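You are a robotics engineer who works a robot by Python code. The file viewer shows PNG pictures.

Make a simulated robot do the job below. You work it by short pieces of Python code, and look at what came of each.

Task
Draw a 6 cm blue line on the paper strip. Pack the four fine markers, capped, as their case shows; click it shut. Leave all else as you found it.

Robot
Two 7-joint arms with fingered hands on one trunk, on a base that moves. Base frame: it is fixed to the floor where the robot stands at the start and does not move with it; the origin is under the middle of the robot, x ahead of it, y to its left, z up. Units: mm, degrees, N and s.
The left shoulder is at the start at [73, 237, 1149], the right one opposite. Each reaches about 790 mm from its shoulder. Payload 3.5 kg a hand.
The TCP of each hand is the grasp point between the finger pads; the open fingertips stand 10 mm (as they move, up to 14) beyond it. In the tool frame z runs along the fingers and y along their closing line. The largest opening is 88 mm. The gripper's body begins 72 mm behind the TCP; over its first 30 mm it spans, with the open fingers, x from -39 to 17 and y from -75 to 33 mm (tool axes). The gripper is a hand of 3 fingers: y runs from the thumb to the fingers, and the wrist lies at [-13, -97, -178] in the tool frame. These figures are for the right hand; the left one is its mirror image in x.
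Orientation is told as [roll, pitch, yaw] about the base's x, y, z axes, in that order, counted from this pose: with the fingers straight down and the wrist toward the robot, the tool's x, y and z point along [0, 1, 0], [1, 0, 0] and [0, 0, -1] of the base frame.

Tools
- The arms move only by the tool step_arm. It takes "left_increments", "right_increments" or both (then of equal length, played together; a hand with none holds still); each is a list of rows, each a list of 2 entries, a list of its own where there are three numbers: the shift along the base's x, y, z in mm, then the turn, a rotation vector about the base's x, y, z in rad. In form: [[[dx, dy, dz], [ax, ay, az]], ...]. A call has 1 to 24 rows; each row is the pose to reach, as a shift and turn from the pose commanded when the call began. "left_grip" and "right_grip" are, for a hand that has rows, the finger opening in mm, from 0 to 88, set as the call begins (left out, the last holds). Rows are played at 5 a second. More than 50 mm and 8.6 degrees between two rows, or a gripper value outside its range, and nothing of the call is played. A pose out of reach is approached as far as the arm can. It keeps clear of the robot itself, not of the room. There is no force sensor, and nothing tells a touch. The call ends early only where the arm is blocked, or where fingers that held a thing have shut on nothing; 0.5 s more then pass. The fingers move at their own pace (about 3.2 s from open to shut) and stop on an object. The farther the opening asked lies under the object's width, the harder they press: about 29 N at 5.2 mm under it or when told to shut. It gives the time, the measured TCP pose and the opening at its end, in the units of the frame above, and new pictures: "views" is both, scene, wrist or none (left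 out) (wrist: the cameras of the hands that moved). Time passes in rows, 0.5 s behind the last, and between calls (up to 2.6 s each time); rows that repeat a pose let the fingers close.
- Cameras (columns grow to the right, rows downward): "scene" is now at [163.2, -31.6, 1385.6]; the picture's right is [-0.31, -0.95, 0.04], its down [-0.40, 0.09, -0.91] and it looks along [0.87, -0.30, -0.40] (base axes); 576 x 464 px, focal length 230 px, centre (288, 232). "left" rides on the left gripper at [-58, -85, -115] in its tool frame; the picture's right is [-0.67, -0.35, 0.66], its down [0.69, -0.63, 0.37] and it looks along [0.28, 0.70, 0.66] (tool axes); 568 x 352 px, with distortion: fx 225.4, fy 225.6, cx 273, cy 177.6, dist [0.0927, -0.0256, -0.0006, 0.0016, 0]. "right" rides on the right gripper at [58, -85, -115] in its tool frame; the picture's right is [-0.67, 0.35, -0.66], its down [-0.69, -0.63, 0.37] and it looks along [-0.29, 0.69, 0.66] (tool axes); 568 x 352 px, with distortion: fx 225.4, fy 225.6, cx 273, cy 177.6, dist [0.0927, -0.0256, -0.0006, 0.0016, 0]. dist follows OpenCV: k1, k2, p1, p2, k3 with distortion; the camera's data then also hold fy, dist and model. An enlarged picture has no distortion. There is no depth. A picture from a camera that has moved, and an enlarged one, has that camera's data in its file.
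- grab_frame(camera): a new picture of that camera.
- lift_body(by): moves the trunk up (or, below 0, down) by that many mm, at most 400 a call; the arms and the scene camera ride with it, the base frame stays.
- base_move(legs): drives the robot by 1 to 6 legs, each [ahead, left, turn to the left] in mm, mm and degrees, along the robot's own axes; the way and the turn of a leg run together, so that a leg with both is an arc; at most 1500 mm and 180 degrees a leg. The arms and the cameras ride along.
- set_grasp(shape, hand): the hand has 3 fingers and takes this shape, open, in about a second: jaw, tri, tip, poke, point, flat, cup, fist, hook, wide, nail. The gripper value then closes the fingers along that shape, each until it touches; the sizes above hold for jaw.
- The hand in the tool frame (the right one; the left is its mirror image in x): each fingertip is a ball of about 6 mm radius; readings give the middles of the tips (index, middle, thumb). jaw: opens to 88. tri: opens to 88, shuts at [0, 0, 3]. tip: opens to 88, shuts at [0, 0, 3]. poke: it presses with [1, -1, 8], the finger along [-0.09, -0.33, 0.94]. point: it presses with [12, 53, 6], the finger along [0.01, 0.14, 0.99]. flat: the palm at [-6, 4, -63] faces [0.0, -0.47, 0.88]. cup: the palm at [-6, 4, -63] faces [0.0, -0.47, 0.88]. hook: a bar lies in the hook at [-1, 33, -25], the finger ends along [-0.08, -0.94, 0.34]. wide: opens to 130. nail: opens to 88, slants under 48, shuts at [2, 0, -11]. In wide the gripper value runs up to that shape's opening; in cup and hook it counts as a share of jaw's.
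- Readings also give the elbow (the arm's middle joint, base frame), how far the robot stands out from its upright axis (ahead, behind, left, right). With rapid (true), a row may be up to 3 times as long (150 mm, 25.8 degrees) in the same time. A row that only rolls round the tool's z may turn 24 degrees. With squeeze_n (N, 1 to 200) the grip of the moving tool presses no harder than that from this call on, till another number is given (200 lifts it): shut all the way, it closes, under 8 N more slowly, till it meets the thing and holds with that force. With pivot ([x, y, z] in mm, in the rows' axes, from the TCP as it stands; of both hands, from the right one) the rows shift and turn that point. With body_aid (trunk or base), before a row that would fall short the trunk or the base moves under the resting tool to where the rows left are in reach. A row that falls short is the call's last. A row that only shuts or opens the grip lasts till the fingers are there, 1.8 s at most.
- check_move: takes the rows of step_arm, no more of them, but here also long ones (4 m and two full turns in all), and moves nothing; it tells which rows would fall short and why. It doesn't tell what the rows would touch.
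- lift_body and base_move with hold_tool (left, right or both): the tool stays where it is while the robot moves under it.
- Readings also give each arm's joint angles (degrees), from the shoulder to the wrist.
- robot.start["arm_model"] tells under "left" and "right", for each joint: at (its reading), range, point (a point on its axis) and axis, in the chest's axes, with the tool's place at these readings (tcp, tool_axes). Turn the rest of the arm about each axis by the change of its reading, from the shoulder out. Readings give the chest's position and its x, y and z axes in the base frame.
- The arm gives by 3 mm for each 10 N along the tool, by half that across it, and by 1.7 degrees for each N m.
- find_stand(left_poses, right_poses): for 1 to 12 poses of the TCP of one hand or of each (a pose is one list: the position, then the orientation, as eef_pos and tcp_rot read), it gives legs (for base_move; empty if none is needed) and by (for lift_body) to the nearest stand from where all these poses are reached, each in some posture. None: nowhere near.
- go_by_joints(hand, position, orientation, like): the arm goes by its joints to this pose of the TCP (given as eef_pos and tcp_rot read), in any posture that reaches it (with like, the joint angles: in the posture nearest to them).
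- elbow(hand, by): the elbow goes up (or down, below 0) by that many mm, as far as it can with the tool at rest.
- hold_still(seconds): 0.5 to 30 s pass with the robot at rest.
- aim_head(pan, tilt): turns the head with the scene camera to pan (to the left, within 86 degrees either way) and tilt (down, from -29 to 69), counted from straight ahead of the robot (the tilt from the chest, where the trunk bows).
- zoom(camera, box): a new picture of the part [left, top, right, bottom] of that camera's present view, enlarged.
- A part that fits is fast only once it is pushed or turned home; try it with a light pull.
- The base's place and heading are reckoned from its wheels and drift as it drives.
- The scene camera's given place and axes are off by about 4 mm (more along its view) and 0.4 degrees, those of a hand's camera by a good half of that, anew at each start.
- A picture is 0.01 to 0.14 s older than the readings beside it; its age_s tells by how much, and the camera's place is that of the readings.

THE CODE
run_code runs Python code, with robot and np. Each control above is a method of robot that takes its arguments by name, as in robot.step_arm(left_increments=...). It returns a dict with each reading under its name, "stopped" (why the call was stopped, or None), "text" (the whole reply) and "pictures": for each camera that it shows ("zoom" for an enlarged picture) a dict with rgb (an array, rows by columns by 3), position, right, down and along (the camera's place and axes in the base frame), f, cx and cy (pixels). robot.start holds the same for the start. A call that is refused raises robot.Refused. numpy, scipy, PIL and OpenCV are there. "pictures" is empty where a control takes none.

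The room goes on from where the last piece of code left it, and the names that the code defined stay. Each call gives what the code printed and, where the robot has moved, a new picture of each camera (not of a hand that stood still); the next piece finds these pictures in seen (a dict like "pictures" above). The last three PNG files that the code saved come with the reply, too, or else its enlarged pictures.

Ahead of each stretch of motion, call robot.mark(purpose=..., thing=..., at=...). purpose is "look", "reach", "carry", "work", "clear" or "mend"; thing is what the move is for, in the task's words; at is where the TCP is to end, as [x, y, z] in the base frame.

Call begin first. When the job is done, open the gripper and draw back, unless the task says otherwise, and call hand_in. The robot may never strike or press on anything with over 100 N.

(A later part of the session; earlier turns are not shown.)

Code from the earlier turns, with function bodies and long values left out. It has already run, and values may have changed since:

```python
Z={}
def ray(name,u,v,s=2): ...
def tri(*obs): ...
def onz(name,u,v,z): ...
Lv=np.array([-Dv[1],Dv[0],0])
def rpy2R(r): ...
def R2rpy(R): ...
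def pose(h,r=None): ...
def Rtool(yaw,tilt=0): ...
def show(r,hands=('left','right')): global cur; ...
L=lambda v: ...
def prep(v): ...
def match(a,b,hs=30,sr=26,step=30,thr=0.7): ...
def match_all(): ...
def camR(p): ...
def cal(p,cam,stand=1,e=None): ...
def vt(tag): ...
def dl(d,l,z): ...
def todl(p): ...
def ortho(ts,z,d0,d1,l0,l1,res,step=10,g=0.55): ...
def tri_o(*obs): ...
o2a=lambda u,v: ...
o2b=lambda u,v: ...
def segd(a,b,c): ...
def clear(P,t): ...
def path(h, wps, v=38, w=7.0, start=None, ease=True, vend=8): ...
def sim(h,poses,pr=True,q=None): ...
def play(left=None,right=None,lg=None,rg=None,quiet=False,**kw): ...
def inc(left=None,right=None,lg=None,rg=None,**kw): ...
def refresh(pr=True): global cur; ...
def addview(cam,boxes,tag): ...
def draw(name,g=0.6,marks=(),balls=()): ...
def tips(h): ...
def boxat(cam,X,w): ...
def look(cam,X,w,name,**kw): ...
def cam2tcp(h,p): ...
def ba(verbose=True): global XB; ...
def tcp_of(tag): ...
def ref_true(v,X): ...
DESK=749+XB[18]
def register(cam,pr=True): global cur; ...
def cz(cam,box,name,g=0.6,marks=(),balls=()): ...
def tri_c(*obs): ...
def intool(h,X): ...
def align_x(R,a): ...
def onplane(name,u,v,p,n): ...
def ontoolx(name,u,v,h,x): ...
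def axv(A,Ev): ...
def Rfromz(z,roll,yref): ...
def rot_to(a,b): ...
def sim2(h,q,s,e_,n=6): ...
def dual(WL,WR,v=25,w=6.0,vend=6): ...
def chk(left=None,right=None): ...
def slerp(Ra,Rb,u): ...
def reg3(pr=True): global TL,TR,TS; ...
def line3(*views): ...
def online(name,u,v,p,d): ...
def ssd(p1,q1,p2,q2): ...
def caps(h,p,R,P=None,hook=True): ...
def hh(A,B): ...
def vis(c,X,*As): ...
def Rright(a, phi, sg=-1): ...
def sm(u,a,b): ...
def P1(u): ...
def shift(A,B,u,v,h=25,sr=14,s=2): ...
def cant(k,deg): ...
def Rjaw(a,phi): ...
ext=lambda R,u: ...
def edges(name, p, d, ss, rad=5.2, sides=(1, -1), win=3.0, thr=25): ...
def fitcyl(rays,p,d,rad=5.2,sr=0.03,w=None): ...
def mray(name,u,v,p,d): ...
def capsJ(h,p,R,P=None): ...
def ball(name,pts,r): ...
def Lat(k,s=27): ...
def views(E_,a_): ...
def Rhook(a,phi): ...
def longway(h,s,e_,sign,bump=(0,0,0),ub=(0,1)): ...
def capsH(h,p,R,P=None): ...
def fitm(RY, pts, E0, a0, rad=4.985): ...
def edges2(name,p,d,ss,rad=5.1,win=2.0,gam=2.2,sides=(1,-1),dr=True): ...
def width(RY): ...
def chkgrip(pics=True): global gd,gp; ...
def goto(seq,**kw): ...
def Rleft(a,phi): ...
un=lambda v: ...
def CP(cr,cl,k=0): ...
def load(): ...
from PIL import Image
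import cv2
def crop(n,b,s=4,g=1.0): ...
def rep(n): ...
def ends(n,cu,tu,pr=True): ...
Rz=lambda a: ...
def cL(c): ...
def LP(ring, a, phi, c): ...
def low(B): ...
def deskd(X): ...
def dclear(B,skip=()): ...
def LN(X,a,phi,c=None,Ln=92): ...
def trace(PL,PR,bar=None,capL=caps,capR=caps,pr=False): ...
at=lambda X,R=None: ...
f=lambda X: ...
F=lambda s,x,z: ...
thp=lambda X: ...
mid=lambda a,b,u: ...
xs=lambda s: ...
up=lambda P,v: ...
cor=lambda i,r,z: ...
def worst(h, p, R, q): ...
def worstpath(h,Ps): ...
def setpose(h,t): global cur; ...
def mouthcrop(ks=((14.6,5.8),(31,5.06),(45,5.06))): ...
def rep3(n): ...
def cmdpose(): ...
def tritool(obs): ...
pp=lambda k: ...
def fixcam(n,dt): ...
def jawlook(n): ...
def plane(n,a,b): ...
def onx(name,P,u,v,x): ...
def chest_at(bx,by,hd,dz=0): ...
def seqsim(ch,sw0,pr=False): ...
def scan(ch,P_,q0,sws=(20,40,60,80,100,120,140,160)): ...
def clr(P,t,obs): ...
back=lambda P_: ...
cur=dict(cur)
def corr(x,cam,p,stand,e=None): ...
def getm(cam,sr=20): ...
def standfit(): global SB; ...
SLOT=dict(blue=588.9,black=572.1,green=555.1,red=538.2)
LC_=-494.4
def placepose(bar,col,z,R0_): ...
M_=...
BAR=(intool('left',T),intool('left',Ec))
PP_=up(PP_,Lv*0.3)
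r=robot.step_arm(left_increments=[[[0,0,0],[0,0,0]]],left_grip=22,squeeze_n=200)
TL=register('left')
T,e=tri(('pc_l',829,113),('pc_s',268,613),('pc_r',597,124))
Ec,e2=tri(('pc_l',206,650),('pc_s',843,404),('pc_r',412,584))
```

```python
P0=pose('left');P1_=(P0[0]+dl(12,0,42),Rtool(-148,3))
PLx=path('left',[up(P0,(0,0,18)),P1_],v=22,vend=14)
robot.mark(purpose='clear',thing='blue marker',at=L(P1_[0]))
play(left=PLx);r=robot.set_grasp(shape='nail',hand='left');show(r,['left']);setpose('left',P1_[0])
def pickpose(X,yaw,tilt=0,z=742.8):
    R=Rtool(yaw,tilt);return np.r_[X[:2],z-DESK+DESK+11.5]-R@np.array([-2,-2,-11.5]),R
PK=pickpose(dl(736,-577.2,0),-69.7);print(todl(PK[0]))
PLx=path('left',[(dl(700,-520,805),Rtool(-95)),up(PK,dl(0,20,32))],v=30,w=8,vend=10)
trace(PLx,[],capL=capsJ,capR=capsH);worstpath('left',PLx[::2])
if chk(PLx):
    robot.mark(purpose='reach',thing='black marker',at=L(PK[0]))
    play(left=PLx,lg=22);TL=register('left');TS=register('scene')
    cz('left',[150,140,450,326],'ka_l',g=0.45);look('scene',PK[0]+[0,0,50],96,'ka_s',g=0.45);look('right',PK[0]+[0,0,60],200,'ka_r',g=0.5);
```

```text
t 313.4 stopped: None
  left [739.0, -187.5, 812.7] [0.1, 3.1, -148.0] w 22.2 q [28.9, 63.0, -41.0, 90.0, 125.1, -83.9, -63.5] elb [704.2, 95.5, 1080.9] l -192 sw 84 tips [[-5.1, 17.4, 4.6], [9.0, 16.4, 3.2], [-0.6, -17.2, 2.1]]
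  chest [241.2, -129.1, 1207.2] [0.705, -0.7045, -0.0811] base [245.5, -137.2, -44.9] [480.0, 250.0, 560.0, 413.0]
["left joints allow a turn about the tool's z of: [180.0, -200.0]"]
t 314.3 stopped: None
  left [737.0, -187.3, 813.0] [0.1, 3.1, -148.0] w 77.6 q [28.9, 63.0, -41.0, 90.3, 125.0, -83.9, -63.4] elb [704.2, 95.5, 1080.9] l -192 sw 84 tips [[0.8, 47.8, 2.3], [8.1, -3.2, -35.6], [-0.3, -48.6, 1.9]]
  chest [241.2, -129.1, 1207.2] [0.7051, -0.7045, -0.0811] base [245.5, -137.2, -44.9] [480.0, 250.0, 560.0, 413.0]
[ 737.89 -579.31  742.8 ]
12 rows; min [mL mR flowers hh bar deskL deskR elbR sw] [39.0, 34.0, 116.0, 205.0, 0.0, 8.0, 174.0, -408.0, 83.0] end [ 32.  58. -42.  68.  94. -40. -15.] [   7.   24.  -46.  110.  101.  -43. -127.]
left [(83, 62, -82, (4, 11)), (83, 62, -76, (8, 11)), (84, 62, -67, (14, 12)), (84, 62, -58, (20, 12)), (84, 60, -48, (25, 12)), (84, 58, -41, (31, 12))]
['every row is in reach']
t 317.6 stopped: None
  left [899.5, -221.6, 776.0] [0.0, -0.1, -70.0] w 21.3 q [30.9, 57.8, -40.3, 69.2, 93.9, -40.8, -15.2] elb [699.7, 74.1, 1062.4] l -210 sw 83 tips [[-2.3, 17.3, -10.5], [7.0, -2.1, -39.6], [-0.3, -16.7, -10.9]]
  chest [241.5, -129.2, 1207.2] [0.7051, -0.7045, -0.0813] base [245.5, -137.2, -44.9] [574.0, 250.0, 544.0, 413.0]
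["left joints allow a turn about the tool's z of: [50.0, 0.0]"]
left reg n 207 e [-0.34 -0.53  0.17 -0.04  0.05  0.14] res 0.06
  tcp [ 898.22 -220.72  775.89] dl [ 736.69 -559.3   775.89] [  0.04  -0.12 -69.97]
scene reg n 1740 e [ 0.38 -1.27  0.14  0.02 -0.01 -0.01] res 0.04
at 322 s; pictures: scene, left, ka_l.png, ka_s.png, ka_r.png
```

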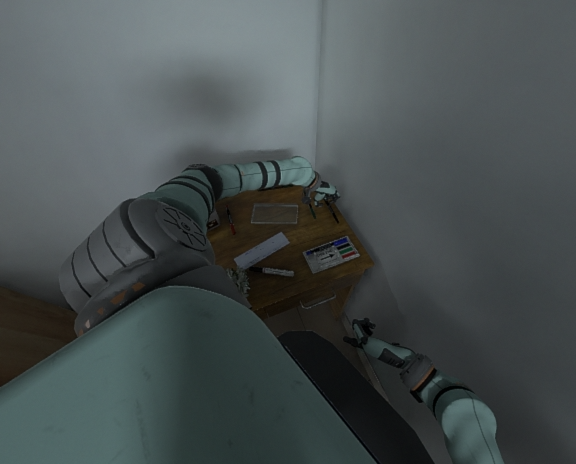

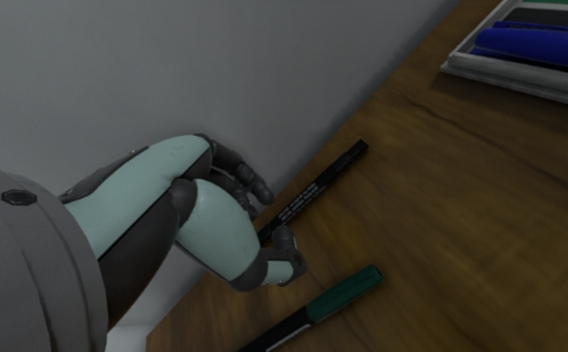

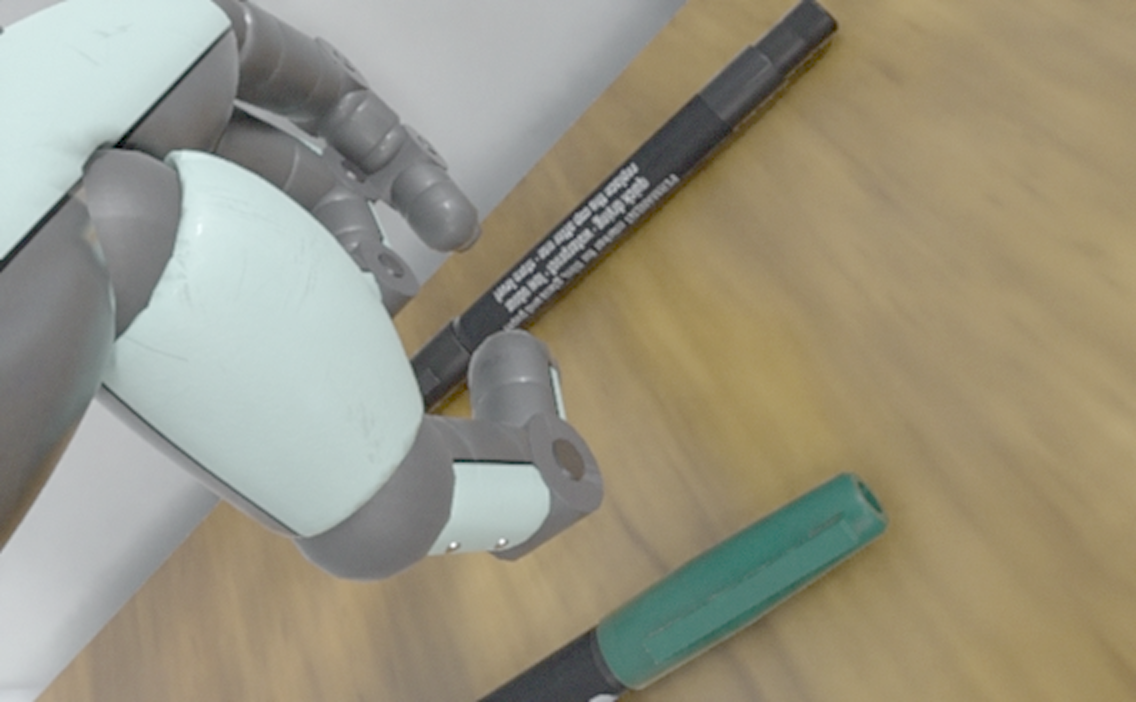

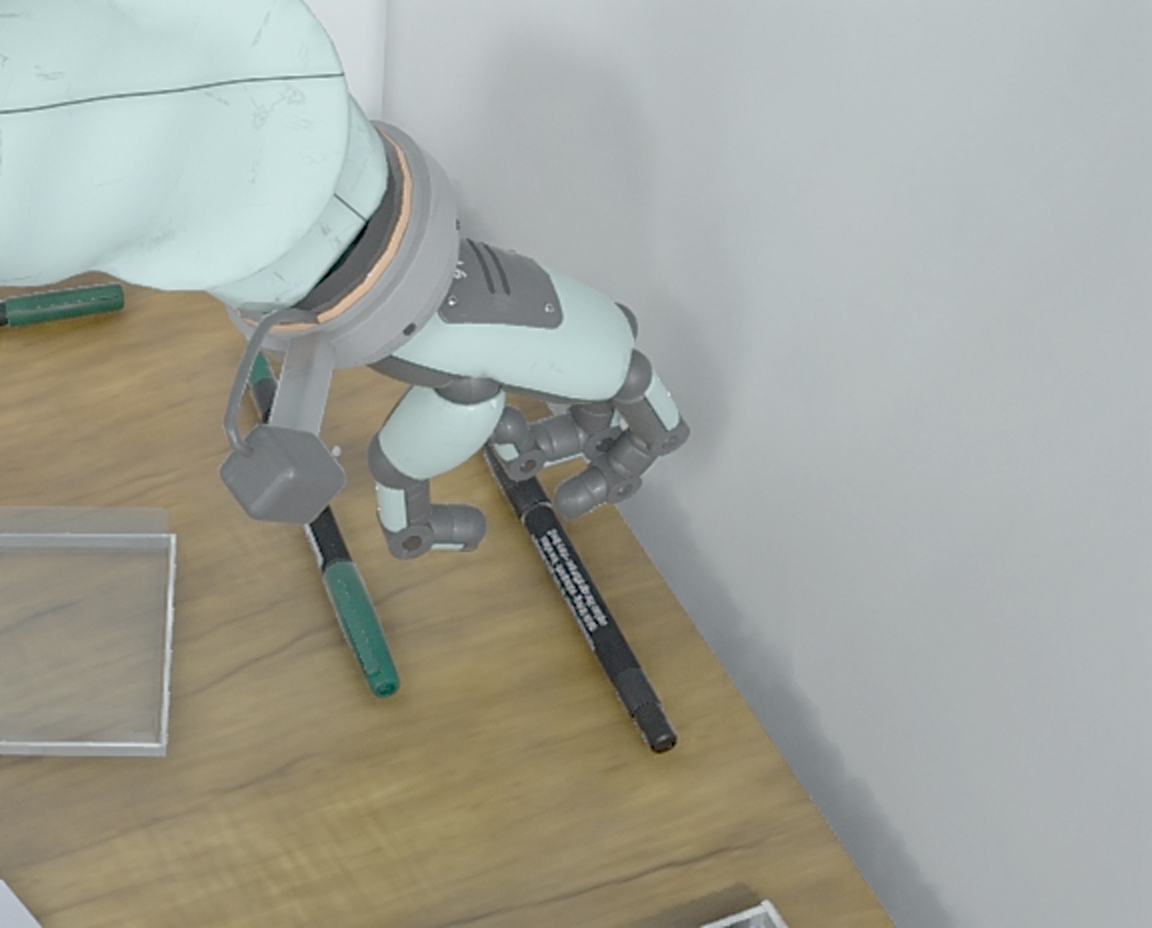

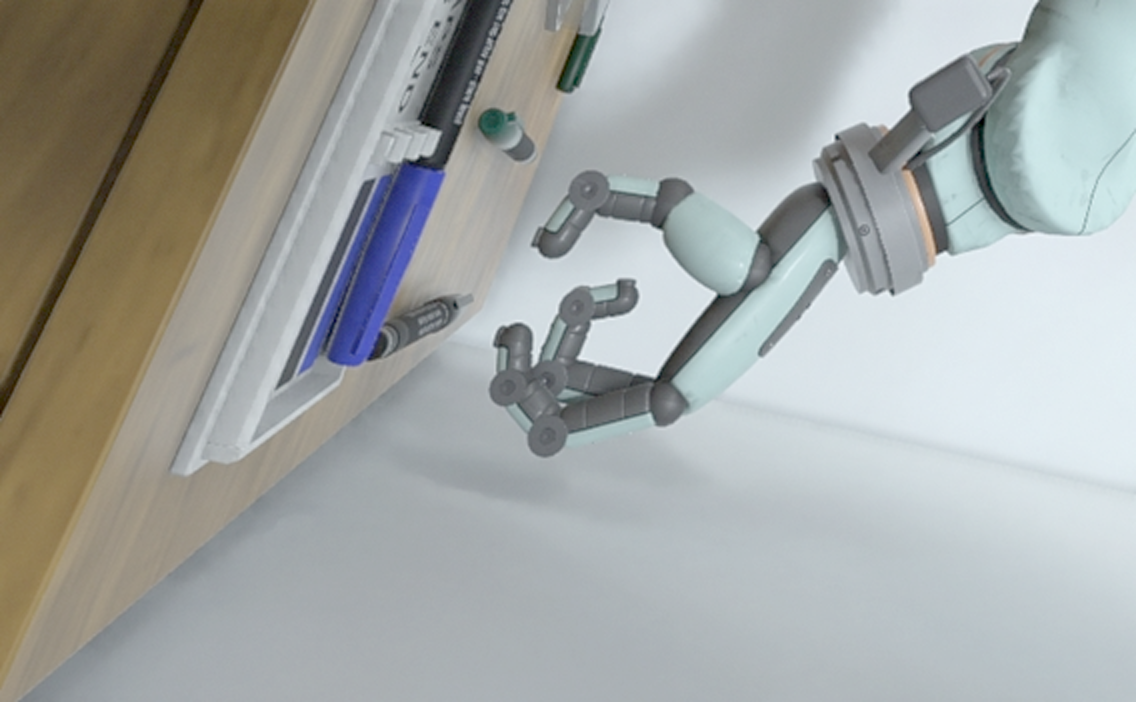

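```python
Pn_=pose('left')
for nm,(u,v),x in (('PIP',(546,437),-12),('PIPedge',(546,457),-8),('DIP',(508,387),-10),('tip',(513,340),-2),('thIP',(588,190),-8),('thIPedge',(585,170),-4),('th',(553,240),0),('midDIP',(577,305),0),('midlow',(557,305),4)):print(nm,onx('ka_r',Pn_,u,v,x))
print(intool('left',tri(('ka_r',546,437),('ka_s',676,437))[0]))
def vline(obs):
    A=[];b=[]
    for o in obs:
        c,d=ray(*o);n=un(np.array([-d[1],d[0]]));A.append(n);b.append(n@c[:2])
    x=np.linalg.lstsq(np.array(A),np.array(b),rcond=None)[0];return todl(np.r_[x,0]),np.array(A)@x-np.array(b)
Z['st_s']=cal(robot.start['pictures']['scene'],'scene',0)
look('right',dl(975,-625,800),100,'co_r',g=0.8);look('scene',dl(975,-625,850),60,'co_s',g=0.8)
def stretch(n):
    a=Z[n]['rgb'].astype(float).mean(2);lo,hi=np.percentile(a,[30,99]);Image.fromarray(np.clip((cv2.GaussianBlur(a,(0,0),1)-lo)/(hi-lo)*255,0,255).astype(np.uint8)).resize((a.shape[1]*2,a.shape[0]*2)).save(n+'.png')
stretch('co_r');stretch('co_s')
Image.fromarray(ortho([Z['ka_l']],754.9,770,655,-490,-605,0.14)).save('o1.png')
print(vline([('ka_s',383,60),('fl_f',335,380),('st_s',502,500),('ka_r',800,427)]))
```

```text
PIP [-12.    41.52 -32.17]
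PIPedge [ -8.    47.86 -34.24]
DIP [-10.    29.86 -14.72]
tip [ -2.    16.78 -10.17]
thIP [ -8.   -35.36 -16.54]
thIPedge [ -4.   -41.49 -12.82]
th [  0.   -16.52 -10.7 ]
midDIP [  0.     1.95 -26.3 ]
midlow [  4.     3.73 -19.6 ]
[ -7.05  43.1  -32.26]
(array([ 984.39, -629.62,    0.  ]), array([ 0.14, -1.83,  1.71, -0.01]))
at 325 s; pictures: co_r.png, co_s.png, o1.png
```

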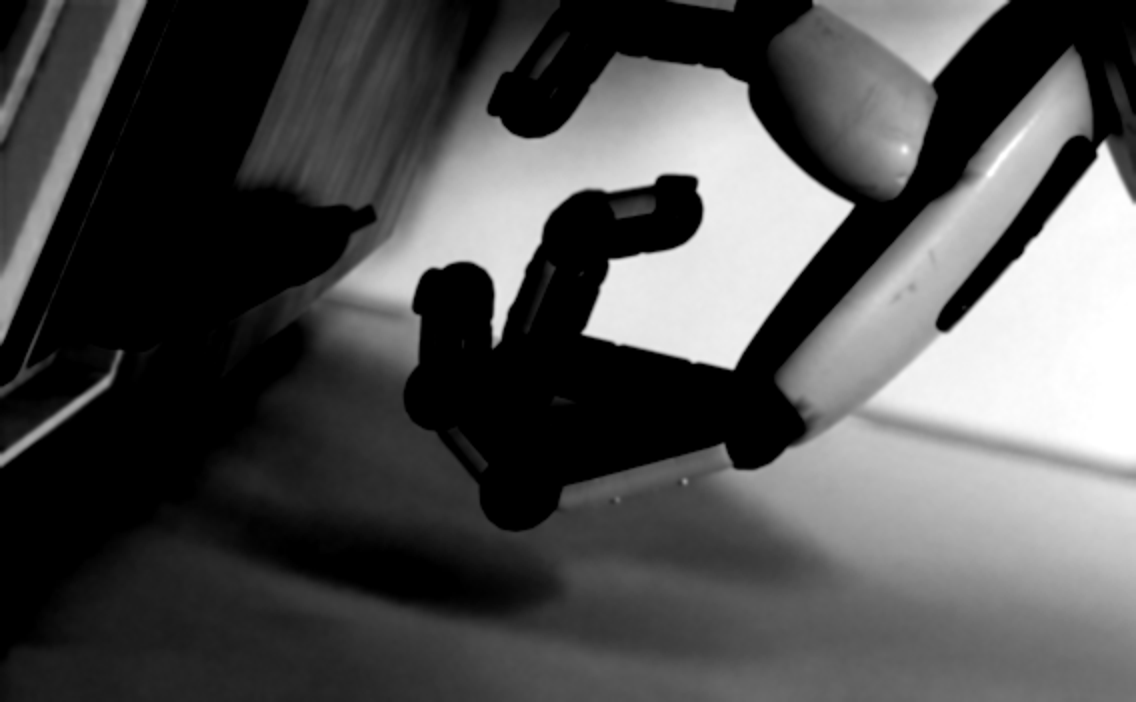

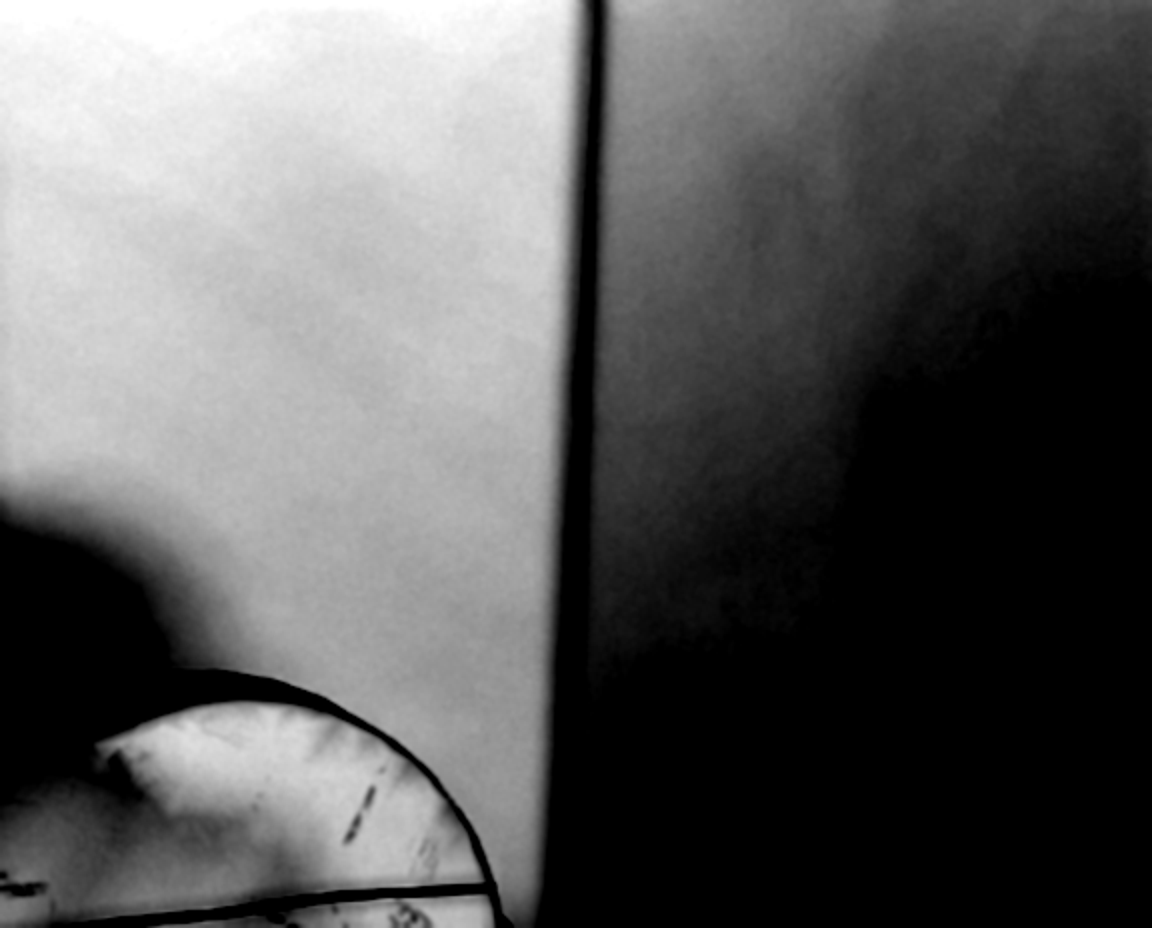

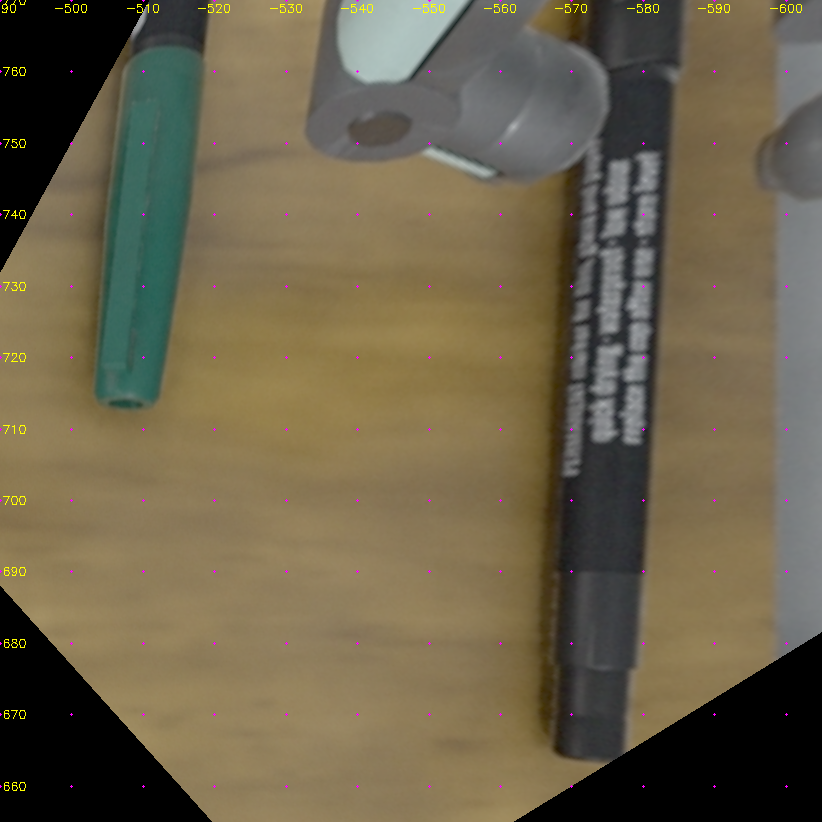

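```python
PK=(dl(737,-574.8,742.8),Rtool(-69.7))
PLx=[up(PK,dl(0,11,29)),up(PK,dl(0,2,23)),up(PK,(0,0,15)),up(PK,(0,0,7)),up(PK,(0,0,2)),PK]
play(left=PLx);TL=register('left')
cz('left',[200,140,400,264],'kb_l',g=0.45);look('right',PK[0]+[0,0,30],110,'kb_r',g=0.5);print([todl(t) for t in tips('left')])
```

```text
t 328.1 stopped: None
  left [907.4, -233.6, 745.2] [0.0, -0.4, -69.6] w 21.8 q [33.1, 50.6, -39.6, 58.2, 95.9, -39.8, -23.7] elb [695.2, 45.6, 1044.5] l -234 sw 79 tips [[-2.3, 17.3, -10.5], [7.0, -2.1, -39.6], [-0.3, -16.7, -10.9]]
  chest [240.0, -129.2, 1206.5] [0.7051, -0.7046, -0.0803] base [245.5, -137.2, -44.9] [589.0, 250.0, 522.0, 413.0]
["left joints allow a turn about the tool's z of: [30.0, 0.0]"]
left reg n 141 e [-0.16 -1.18  0.59 -0.09  0.1   0.08] res 0.06
  tcp [ 904.9  -234.24  744.76] dl [ 737.45 -574.36  744.76] [  0.05  -0.48 -69.57]
[array([ 734.25, -591.42,  755.41]), array([ 744.53, -572.29,  784.35]), array([ 738.01, -557.57,  755.52])]
at 330 s; pictures: scene, left, kb_l.png, kb_r.png
```

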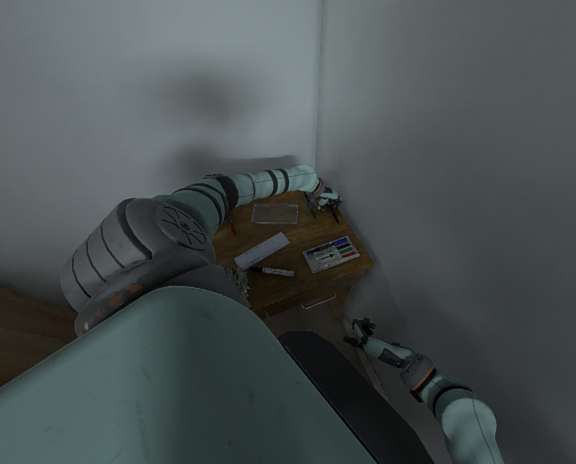

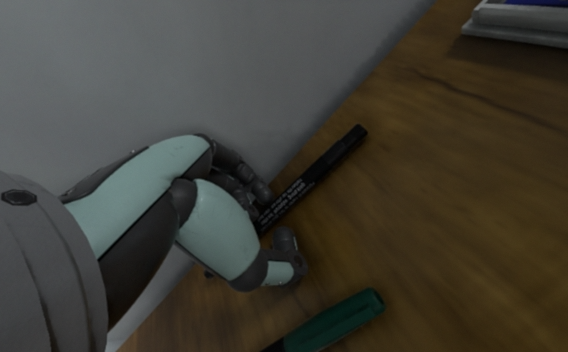

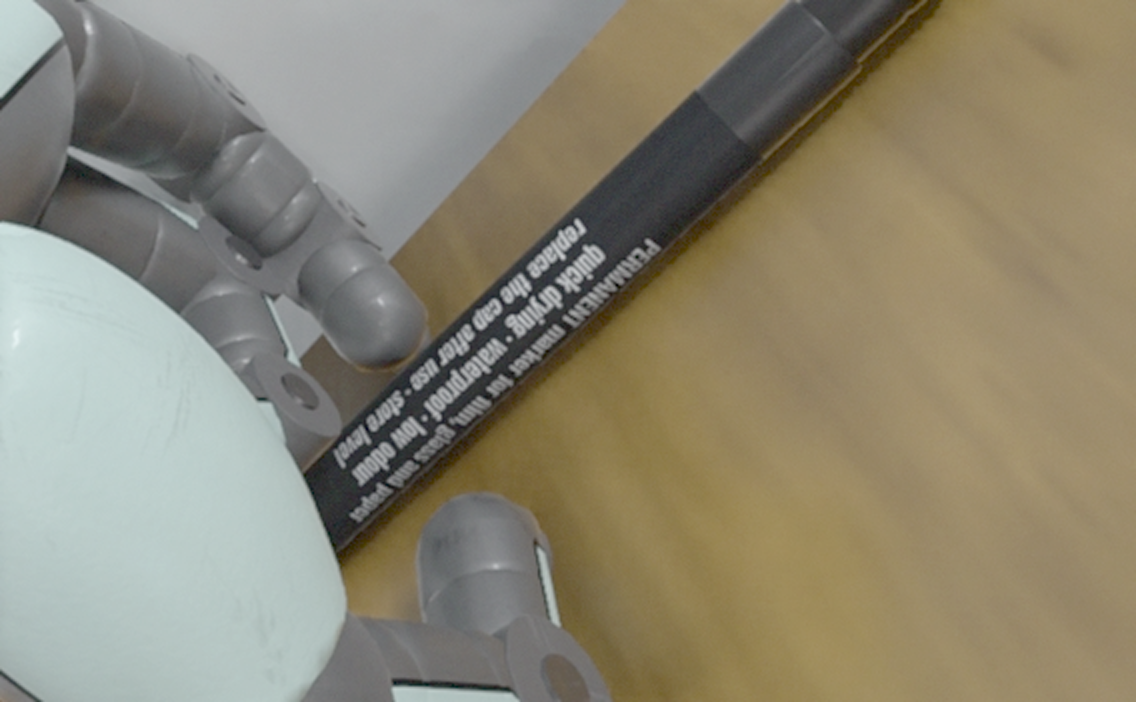

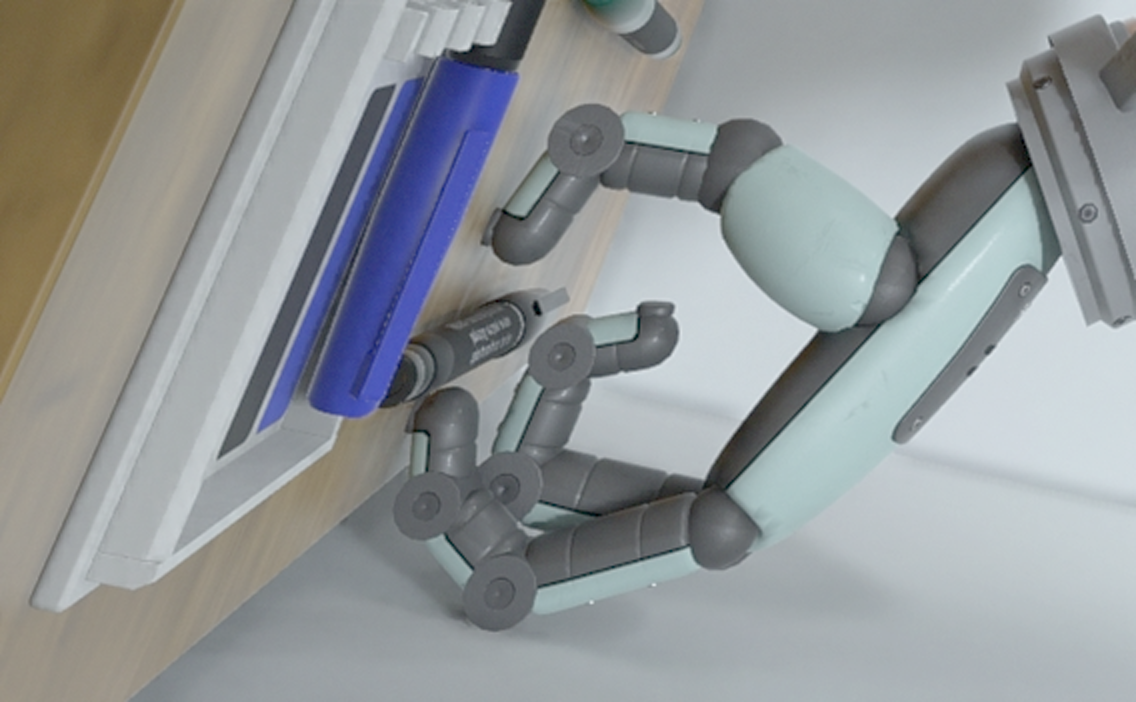

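```python
r=robot.step_arm(left_increments=[[[0,0,0],[0,0,0]]],left_grip=0,squeeze_n=5);show(r,['left'])
look('right',PK[0]+[0,0,30],110,'kc_r0',g=0.5)
robot.mark(purpose='carry',thing='black marker',at=L(dl(SLOT['black'],LC_,760)))
setpose('left',PK[0]);cur['left_tcp_rot']=L(R2rpy(PK[1]))
play(left=[up(PK,dl(0,l_,z_)) for l_,z_ in ((0,5),(0,13),(2,21),(5,29),(9,36))]);TL=register('left')
cz('left',[170,110,450,284],'kc_l',g=0.45);look('right',PK[0]+[0,0,50],110,'kc_r',g=0.5);look('scene',PK[0]+[0,0,50],80,'kc_s',g=0.45);
```

```text
t 333.3 stopped: None
  left [906.2, -235.0, 744.5] [0.1, -0.1, -69.5] w 7.5 q [33.2, 50.6, -39.8, 58.2, 95.6, -39.8, -23.3] elb [692.8, 42.3, 1042.1] l -236 sw 79 tips [[-2.9, 6.4, -11.1], [7.6, -2.4, -43.3], [-2.0, -11.3, -12.0]]
  chest [242.1, -129.5, 1206.3] [0.7051, -0.7045, -0.081] base [245.5, -137.2, -44.9] [582.0, 250.0, 522.0, 413.0]
["left joints allow a turn about the tool's z of: [30.0, 0.0]"]
t 335.6 stopped: None
  left [902.4, -228.3, 779.0] [0.1, 0.0, -69.6] w 5.0 q [32.7, 57.6, -42.2, 68.1, 94.2, -40.3, -14.4] elb [702.6, 72.7, 1065.6] l -212 sw 84 tips [[-3.3, 6.6, -10.0], [6.7, -2.6, -48.5], [-2.0, -11.3, -12.0]]
  chest [242.5, -129.3, 1206.7] [0.7051, -0.7045, -0.0809] base [245.5, -137.2, -44.9] [574.0, 250.0, 541.0, 413.0]
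["left joints allow a turn about the tool's z of: [40.0, 0.0]"]
left reg n 169 e [-0.37 -0.47  0.02 -0.05  0.08  0.09] res 0.05
  tcp [ 901.38 -227.38  778.11] dl [ 736.94 -566.66  778.11] [  0.03  -0.05 -69.53]
at 338 s; pictures: scene, left, kc_l.png, kc_r.png, kc_s.png
```

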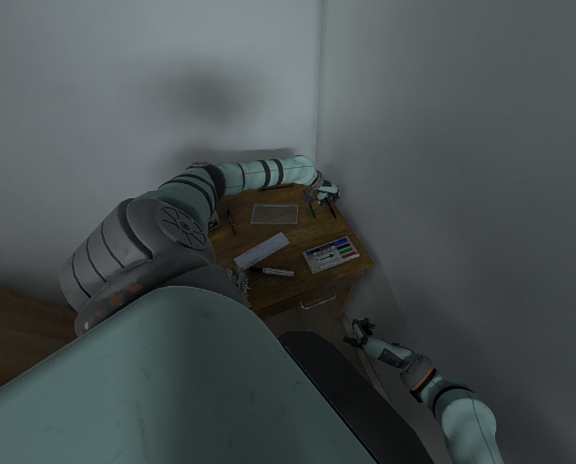

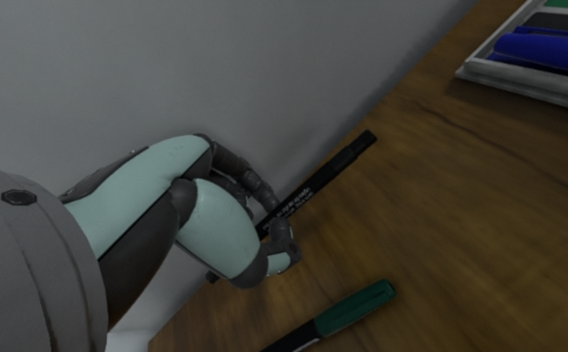

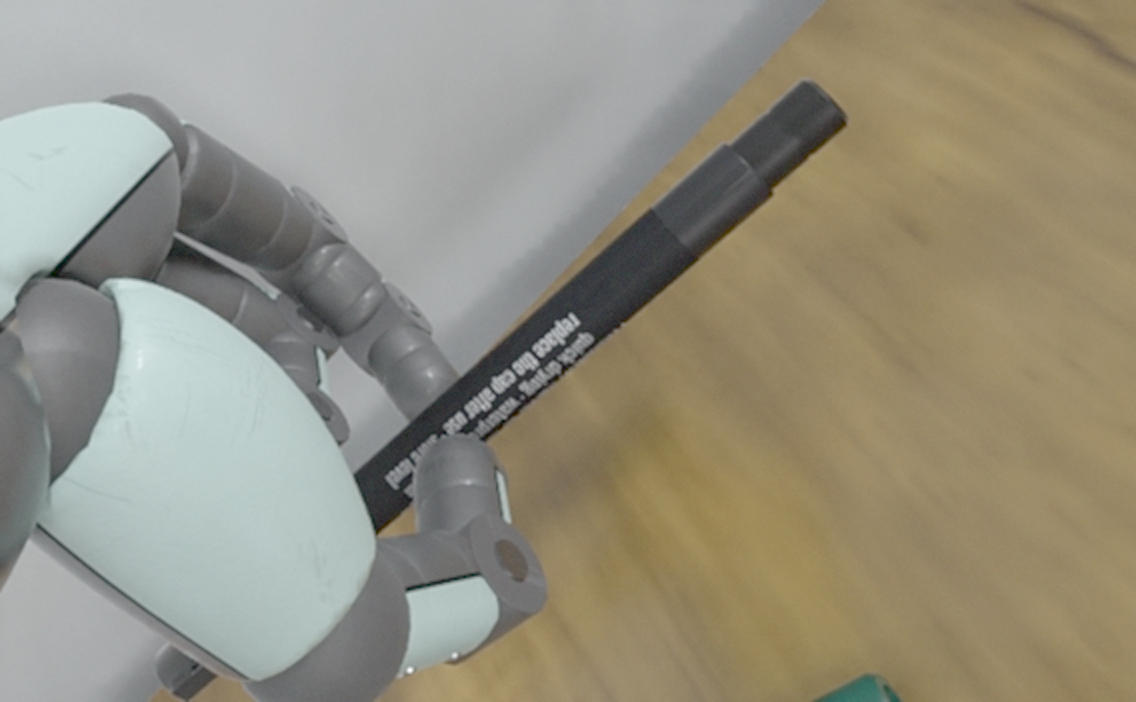

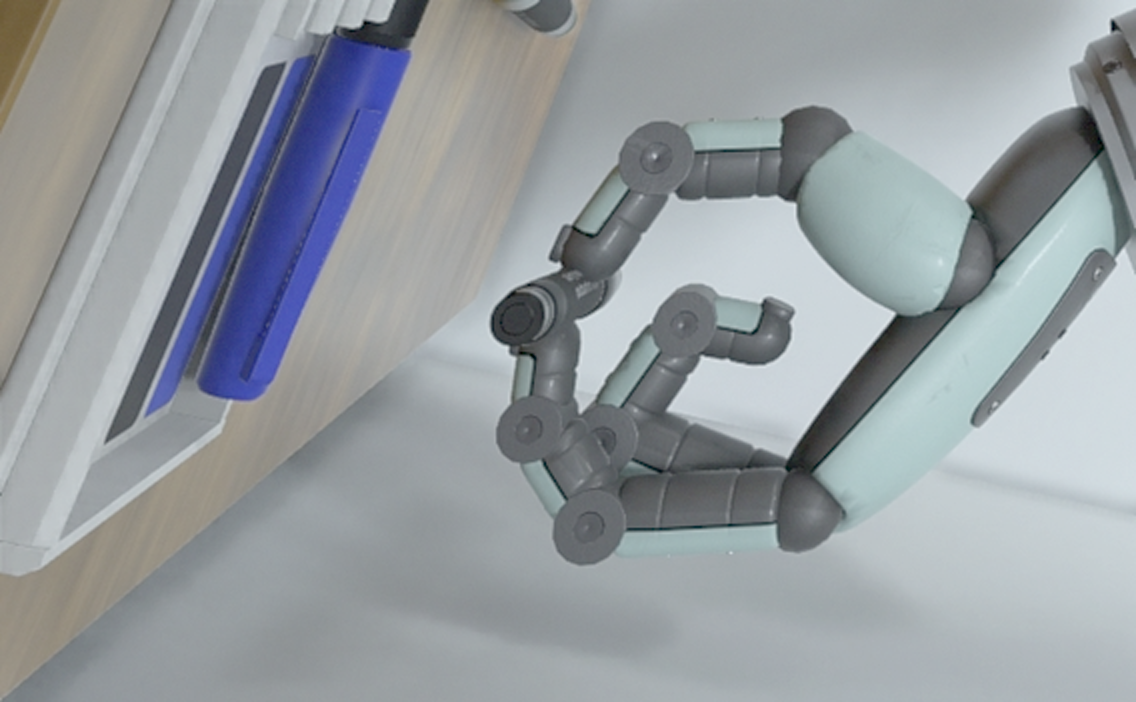

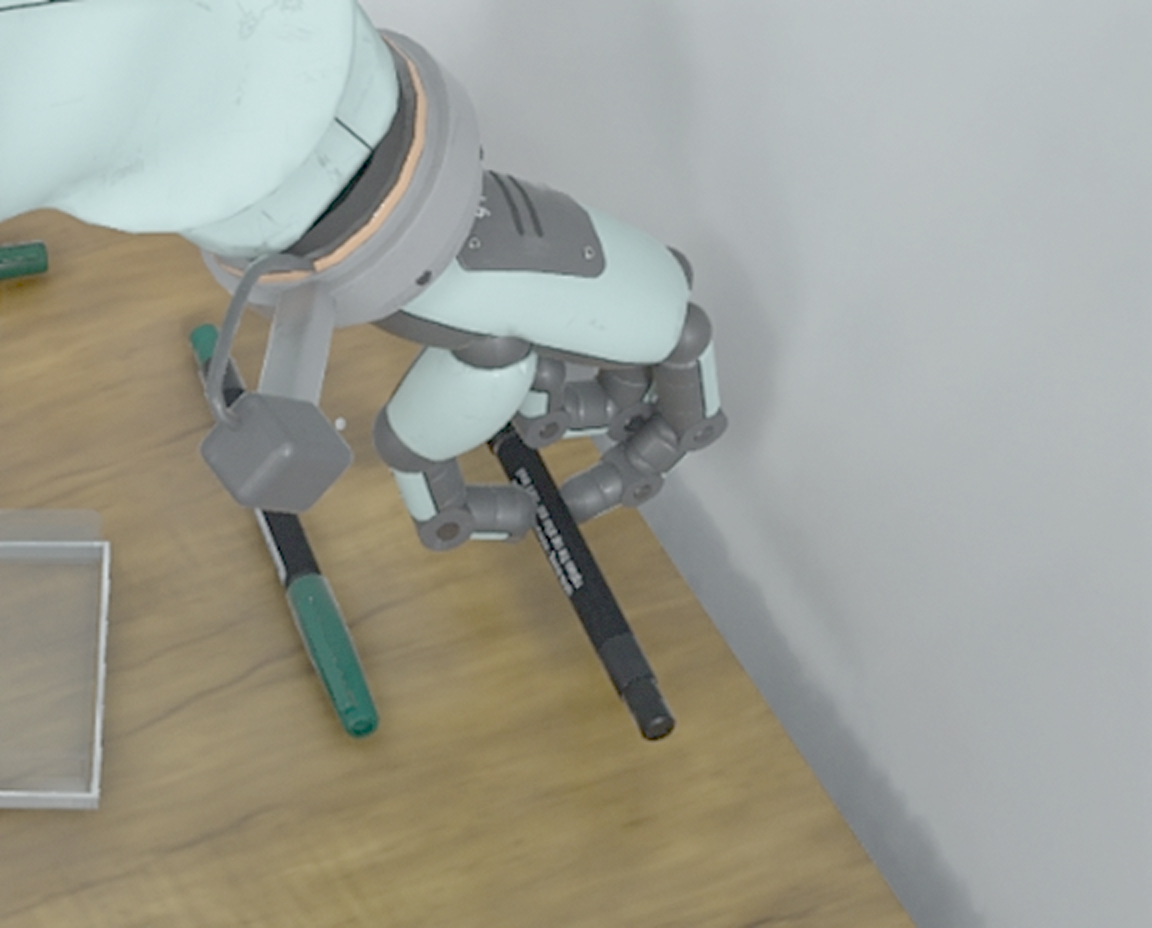

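```python
T,e=tri(('kc_l',829,101),('kc_s',657,726),('kc_r',515,320));print(e,intool('left',T))
Pm_=onx('kc_l',pose('left'),463,412,-2);print(Pm_)
gp_=np.array([-2.5,-2.3,-11.2]);Tt_=intool('left',T);BAR=(Tt_,Tt_+un(gp_-Tt_)*142.1);print(BAR)
draw('kc_l',0.45,[pose('left')[0]+pose('left')[1]@b for b in BAR+(gp_,)])
PP_=placepose(BAR,'black',769,Rtool(-156.6,16));print(todl(PP_[0]),R2rpy(PP_[1]))
PLx=path('left',[(dl(712,-533,788),Rtool(-86,2)),(dl(630,-497,795),Rtool(-128,10)),up(PP_,dl(6,0,22)),up(PP_,(0,0,10))],v=26,w=7.5,vend=6)
print(min((p+R@BAR[1])@Lv for p,R in PLx))
trace(PLx,[],capL=capsJ,capR=capsH);worstpath('left',PLx[::2])
def barlook(n,M_):
    global TL,TS
    TL=register('left');TS=register('scene',False)
    mk_=[pose('left')[0]+pose('left')[1]@b for b in BAR]
    cz('left',[150,110,450,296],n+'_l',g=0.45,marks=mk_);look('scene',M_,80,n+'_s',g=0.45,marks=mk_);look('right',M_,230,n+'_r',g=0.5,marks=mk_);print([todl(m) for m in mk_])
if chk(PLx):
    play(left=PLx);barlook('kd',dl(575,LC_,775))
```

```text
[0.39 0.84 0.74] [-73.6   -4.67  -9.34]
[-2.    5.54 -1.66]
(array([-73.6 ,  -4.67,  -9.34]), array([ 68.38,   0.06, -13.05]))
[ 573.08 -496.79  757.56] [  -0.95   16.01 -154.25]
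-568.4423900446305
15 rows; min [mL mR flowers hh bar deskL deskR elbR sw] [52.0, 34.0, 119.0, 177.0, 0.0, -2.0, 174.0, -407.0, 82.0] end [ 38.  54. -54.  88. 107. -82. -55.] [   7.   24.  -46.  110.  101.  -43. -127.]
left [(84, 57, -41, (34, 12)), (85, 60, -47, (26, 13)), (86, 61, -55, (20, 14)), (85, 61, -62, (15, 13)), (85, 61, -70, (10, 13)), (84, 58, -76, (7, 12)), (83, 55, -82, (7, 11)), (82, 53, -81, (5, 22))]
['every row is in reach']
t 343.3 stopped: None
  left [722.7, -228.7, 770.1] [-0.9, 15.8, -154.1] w 5.1 q [37.2, 53.9, -52.4, 88.3, 106.6, -82.6, -54.7] elb [703.5, 42.4, 1059.5] l -240 sw 81 tips [[-4.1, 7.1, -11.1], [6.7, -2.6, -48.5], [-2.0, -11.3, -12.0]]
  chest [242.3, -129.5, 1206.7] [0.7051, -0.7045, -0.0809] base [245.5, -137.2, -44.9] [497.0, 250.0, 525.0, 413.0]
["left joints allow a turn about the tool's z of: [190.0, -180.0]"]
left reg n 215 e [-0.54 -0.5  -0.32 -0.11 -0.02 -0.  ] res 0.06
  tcp [ 721.87 -227.87  768.59] dl [ 572.   -495.82  768.59] [  -0.81   16.05 -154.2 ]
[array([ 570.54, -422.35,  779.85]), array([ 571.47, -564.45,  780.18])]
at 347 s; pictures: scene, left, kd_l.png, kd_s.png, kd_r.png
```

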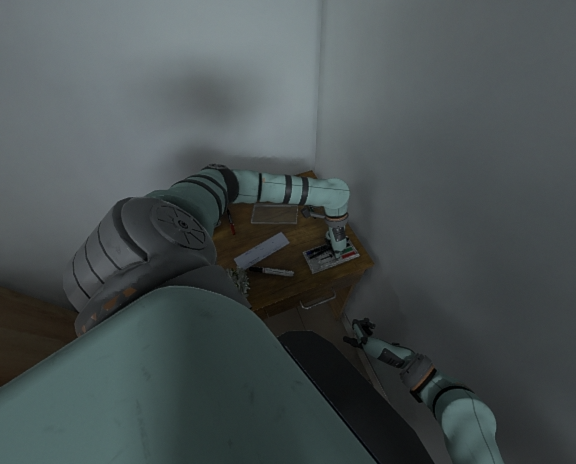

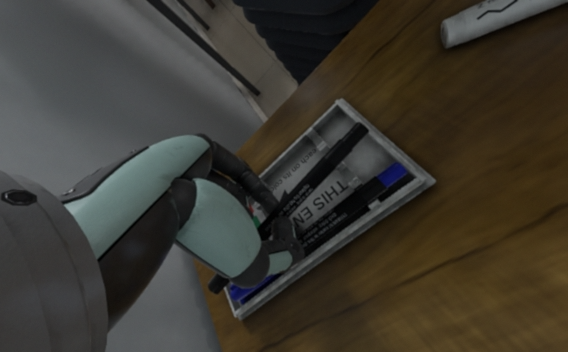

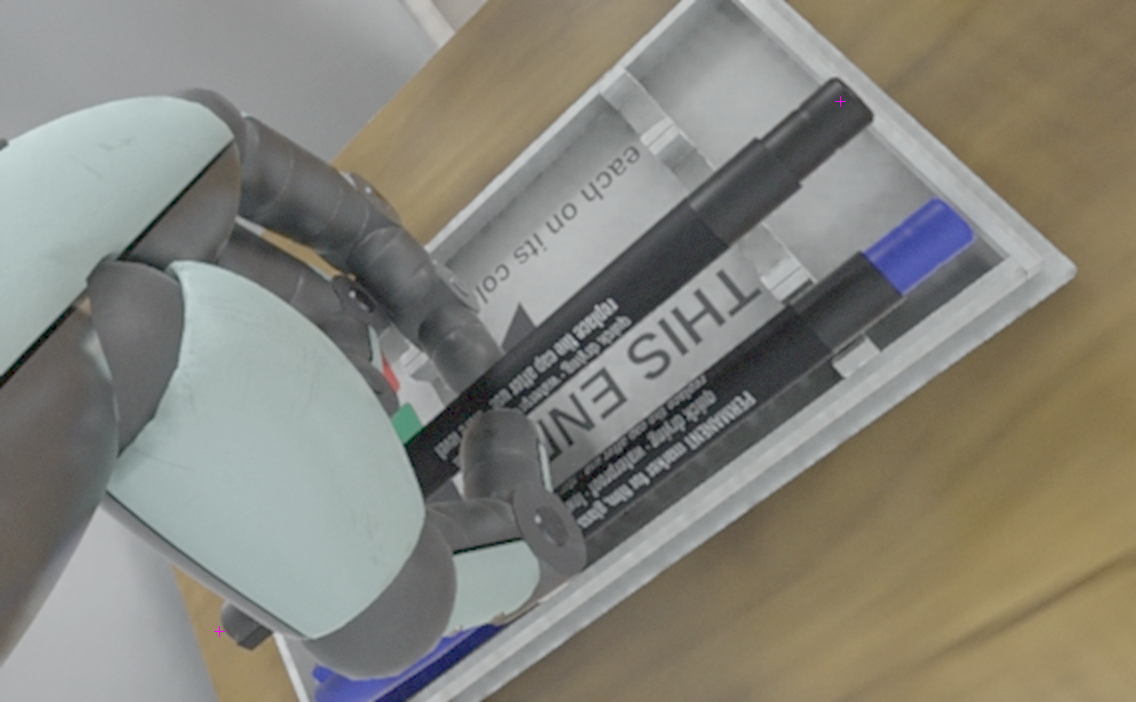

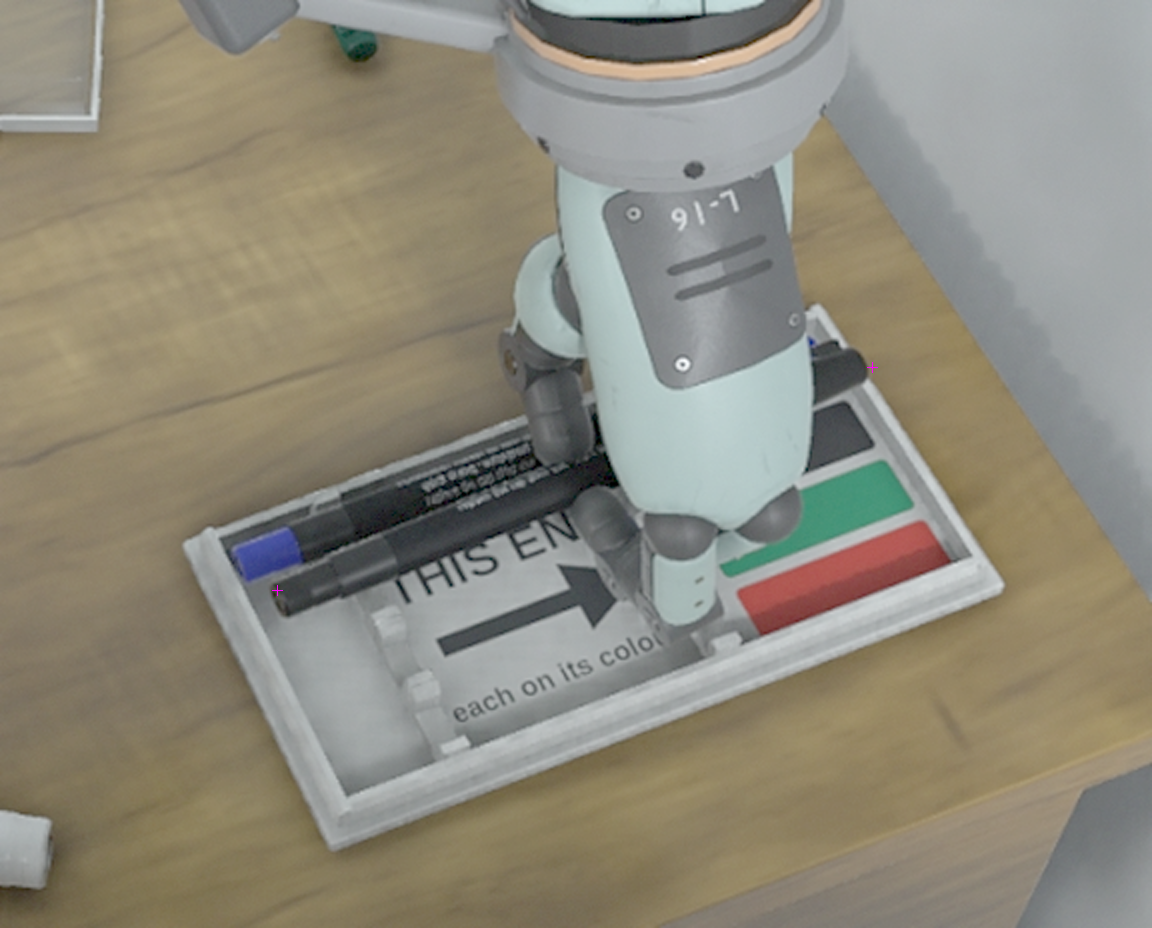

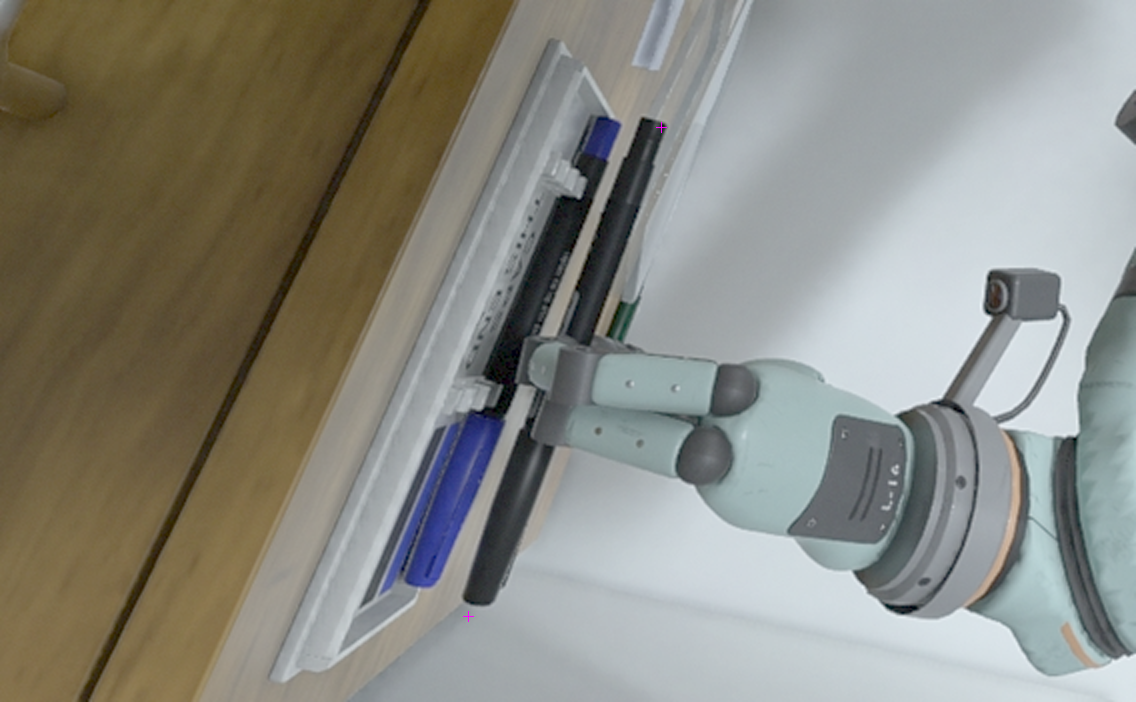

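```python
T,e=tri(('kd_l',856,95),('kd_s',282,600),('kd_r',653,121));Ec,e2=tri(('kd_l',240,617),('kd_s',860,364),('kd_r',478,600));print(todl(T),todl(Ec),e,e2,np.linalg.norm(T-Ec))
BAR=(intool('left',T),intool('left',Ec));print(BAR)
PP_=placepose(BAR,'black',769.3,pose('left')[1]);print(todl(PP_[0])-todl(pose('left')[0]),R2rpy(PP_[1]),[todl(PP_[0]+PP_[1]@np.array(t)) for t in cur['left_fingertips']])
Pk_=(np.array([901.38,-227.38,778.11]),rpy2R([0.03,-0.05,-69.53]))
NJ={nm:onx('kc_r',Pk_,u,v,x)*[0,1,1]+[xx,0,0] for nm,(u,v),x,xx in (('PIP',(589,526),-11,-5),('DIP',(529,428),-10,-4),('thIP',(656,157),-8,-2),('mPIP',(604,438),2,9),('mDIP',(684,323),1,7))}
print(NJ);print({k:todl(PP_[0]+PP_[1]@v) for k,v in NJ.items()})
```

```text
[ 569.73 -421.39  777.08] [ 572.22 -560.47  780.57] [1.49 1.61 0.2 ] [1.83 1.79 0.21] 139.14594938690112
(array([-74.56,  -3.16,  -6.88]), array([ 64.43,  -0.92, -13.11]))
[ 1.07 -3.22 -9.64] [  -2.3    16.08 -155.28] [array([ 563.05, -495.62,  767.79]), array([ 562.42, -507.93,  805.97]), array([ 580.55, -497.35,  773.67])]
{'PIP': array([ -5.  ,  33.67, -29.67]), 'DIP': array([ -4.  ,  20.26, -13.13]), 'thIP': array([ -2.  , -29.85, -17.47]), 'mPIP': array([  9.  ,  20.91, -26.15]), 'mDIP': array([  7.  ,  -1.64, -33.08])}
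{'PIP': array([ 532.37, -496.17,  778.29]), 'DIP': array([ 549.85, -496.1 ,  766.09]), 'thIP': array([ 596.86, -497.2 ,  784.07]), 'mPIP': array([ 546.08, -509.71,  777.91]), 'mDIP': array([ 565.76, -507.53,  790.88])}
at 347 s; pictures: none, as the robot has not moved
```

```python
barlook('ke',dl(575,LC_,775))
```

```text
left reg n 221 e [-0.48 -0.62 -0.24 -0.08 -0.    0.04] res 0.06
  tcp [ 721.96 -227.89  768.77] dl [ 572.07 -495.87  768.77] [  -0.84   16.02 -154.12]
[array([ 569.69, -421.45,  777.3 ]), array([ 572.4 , -560.53,  780.72])]
at 353 s; pictures: ke_l.png, ke_s.png, ke_r.png
```

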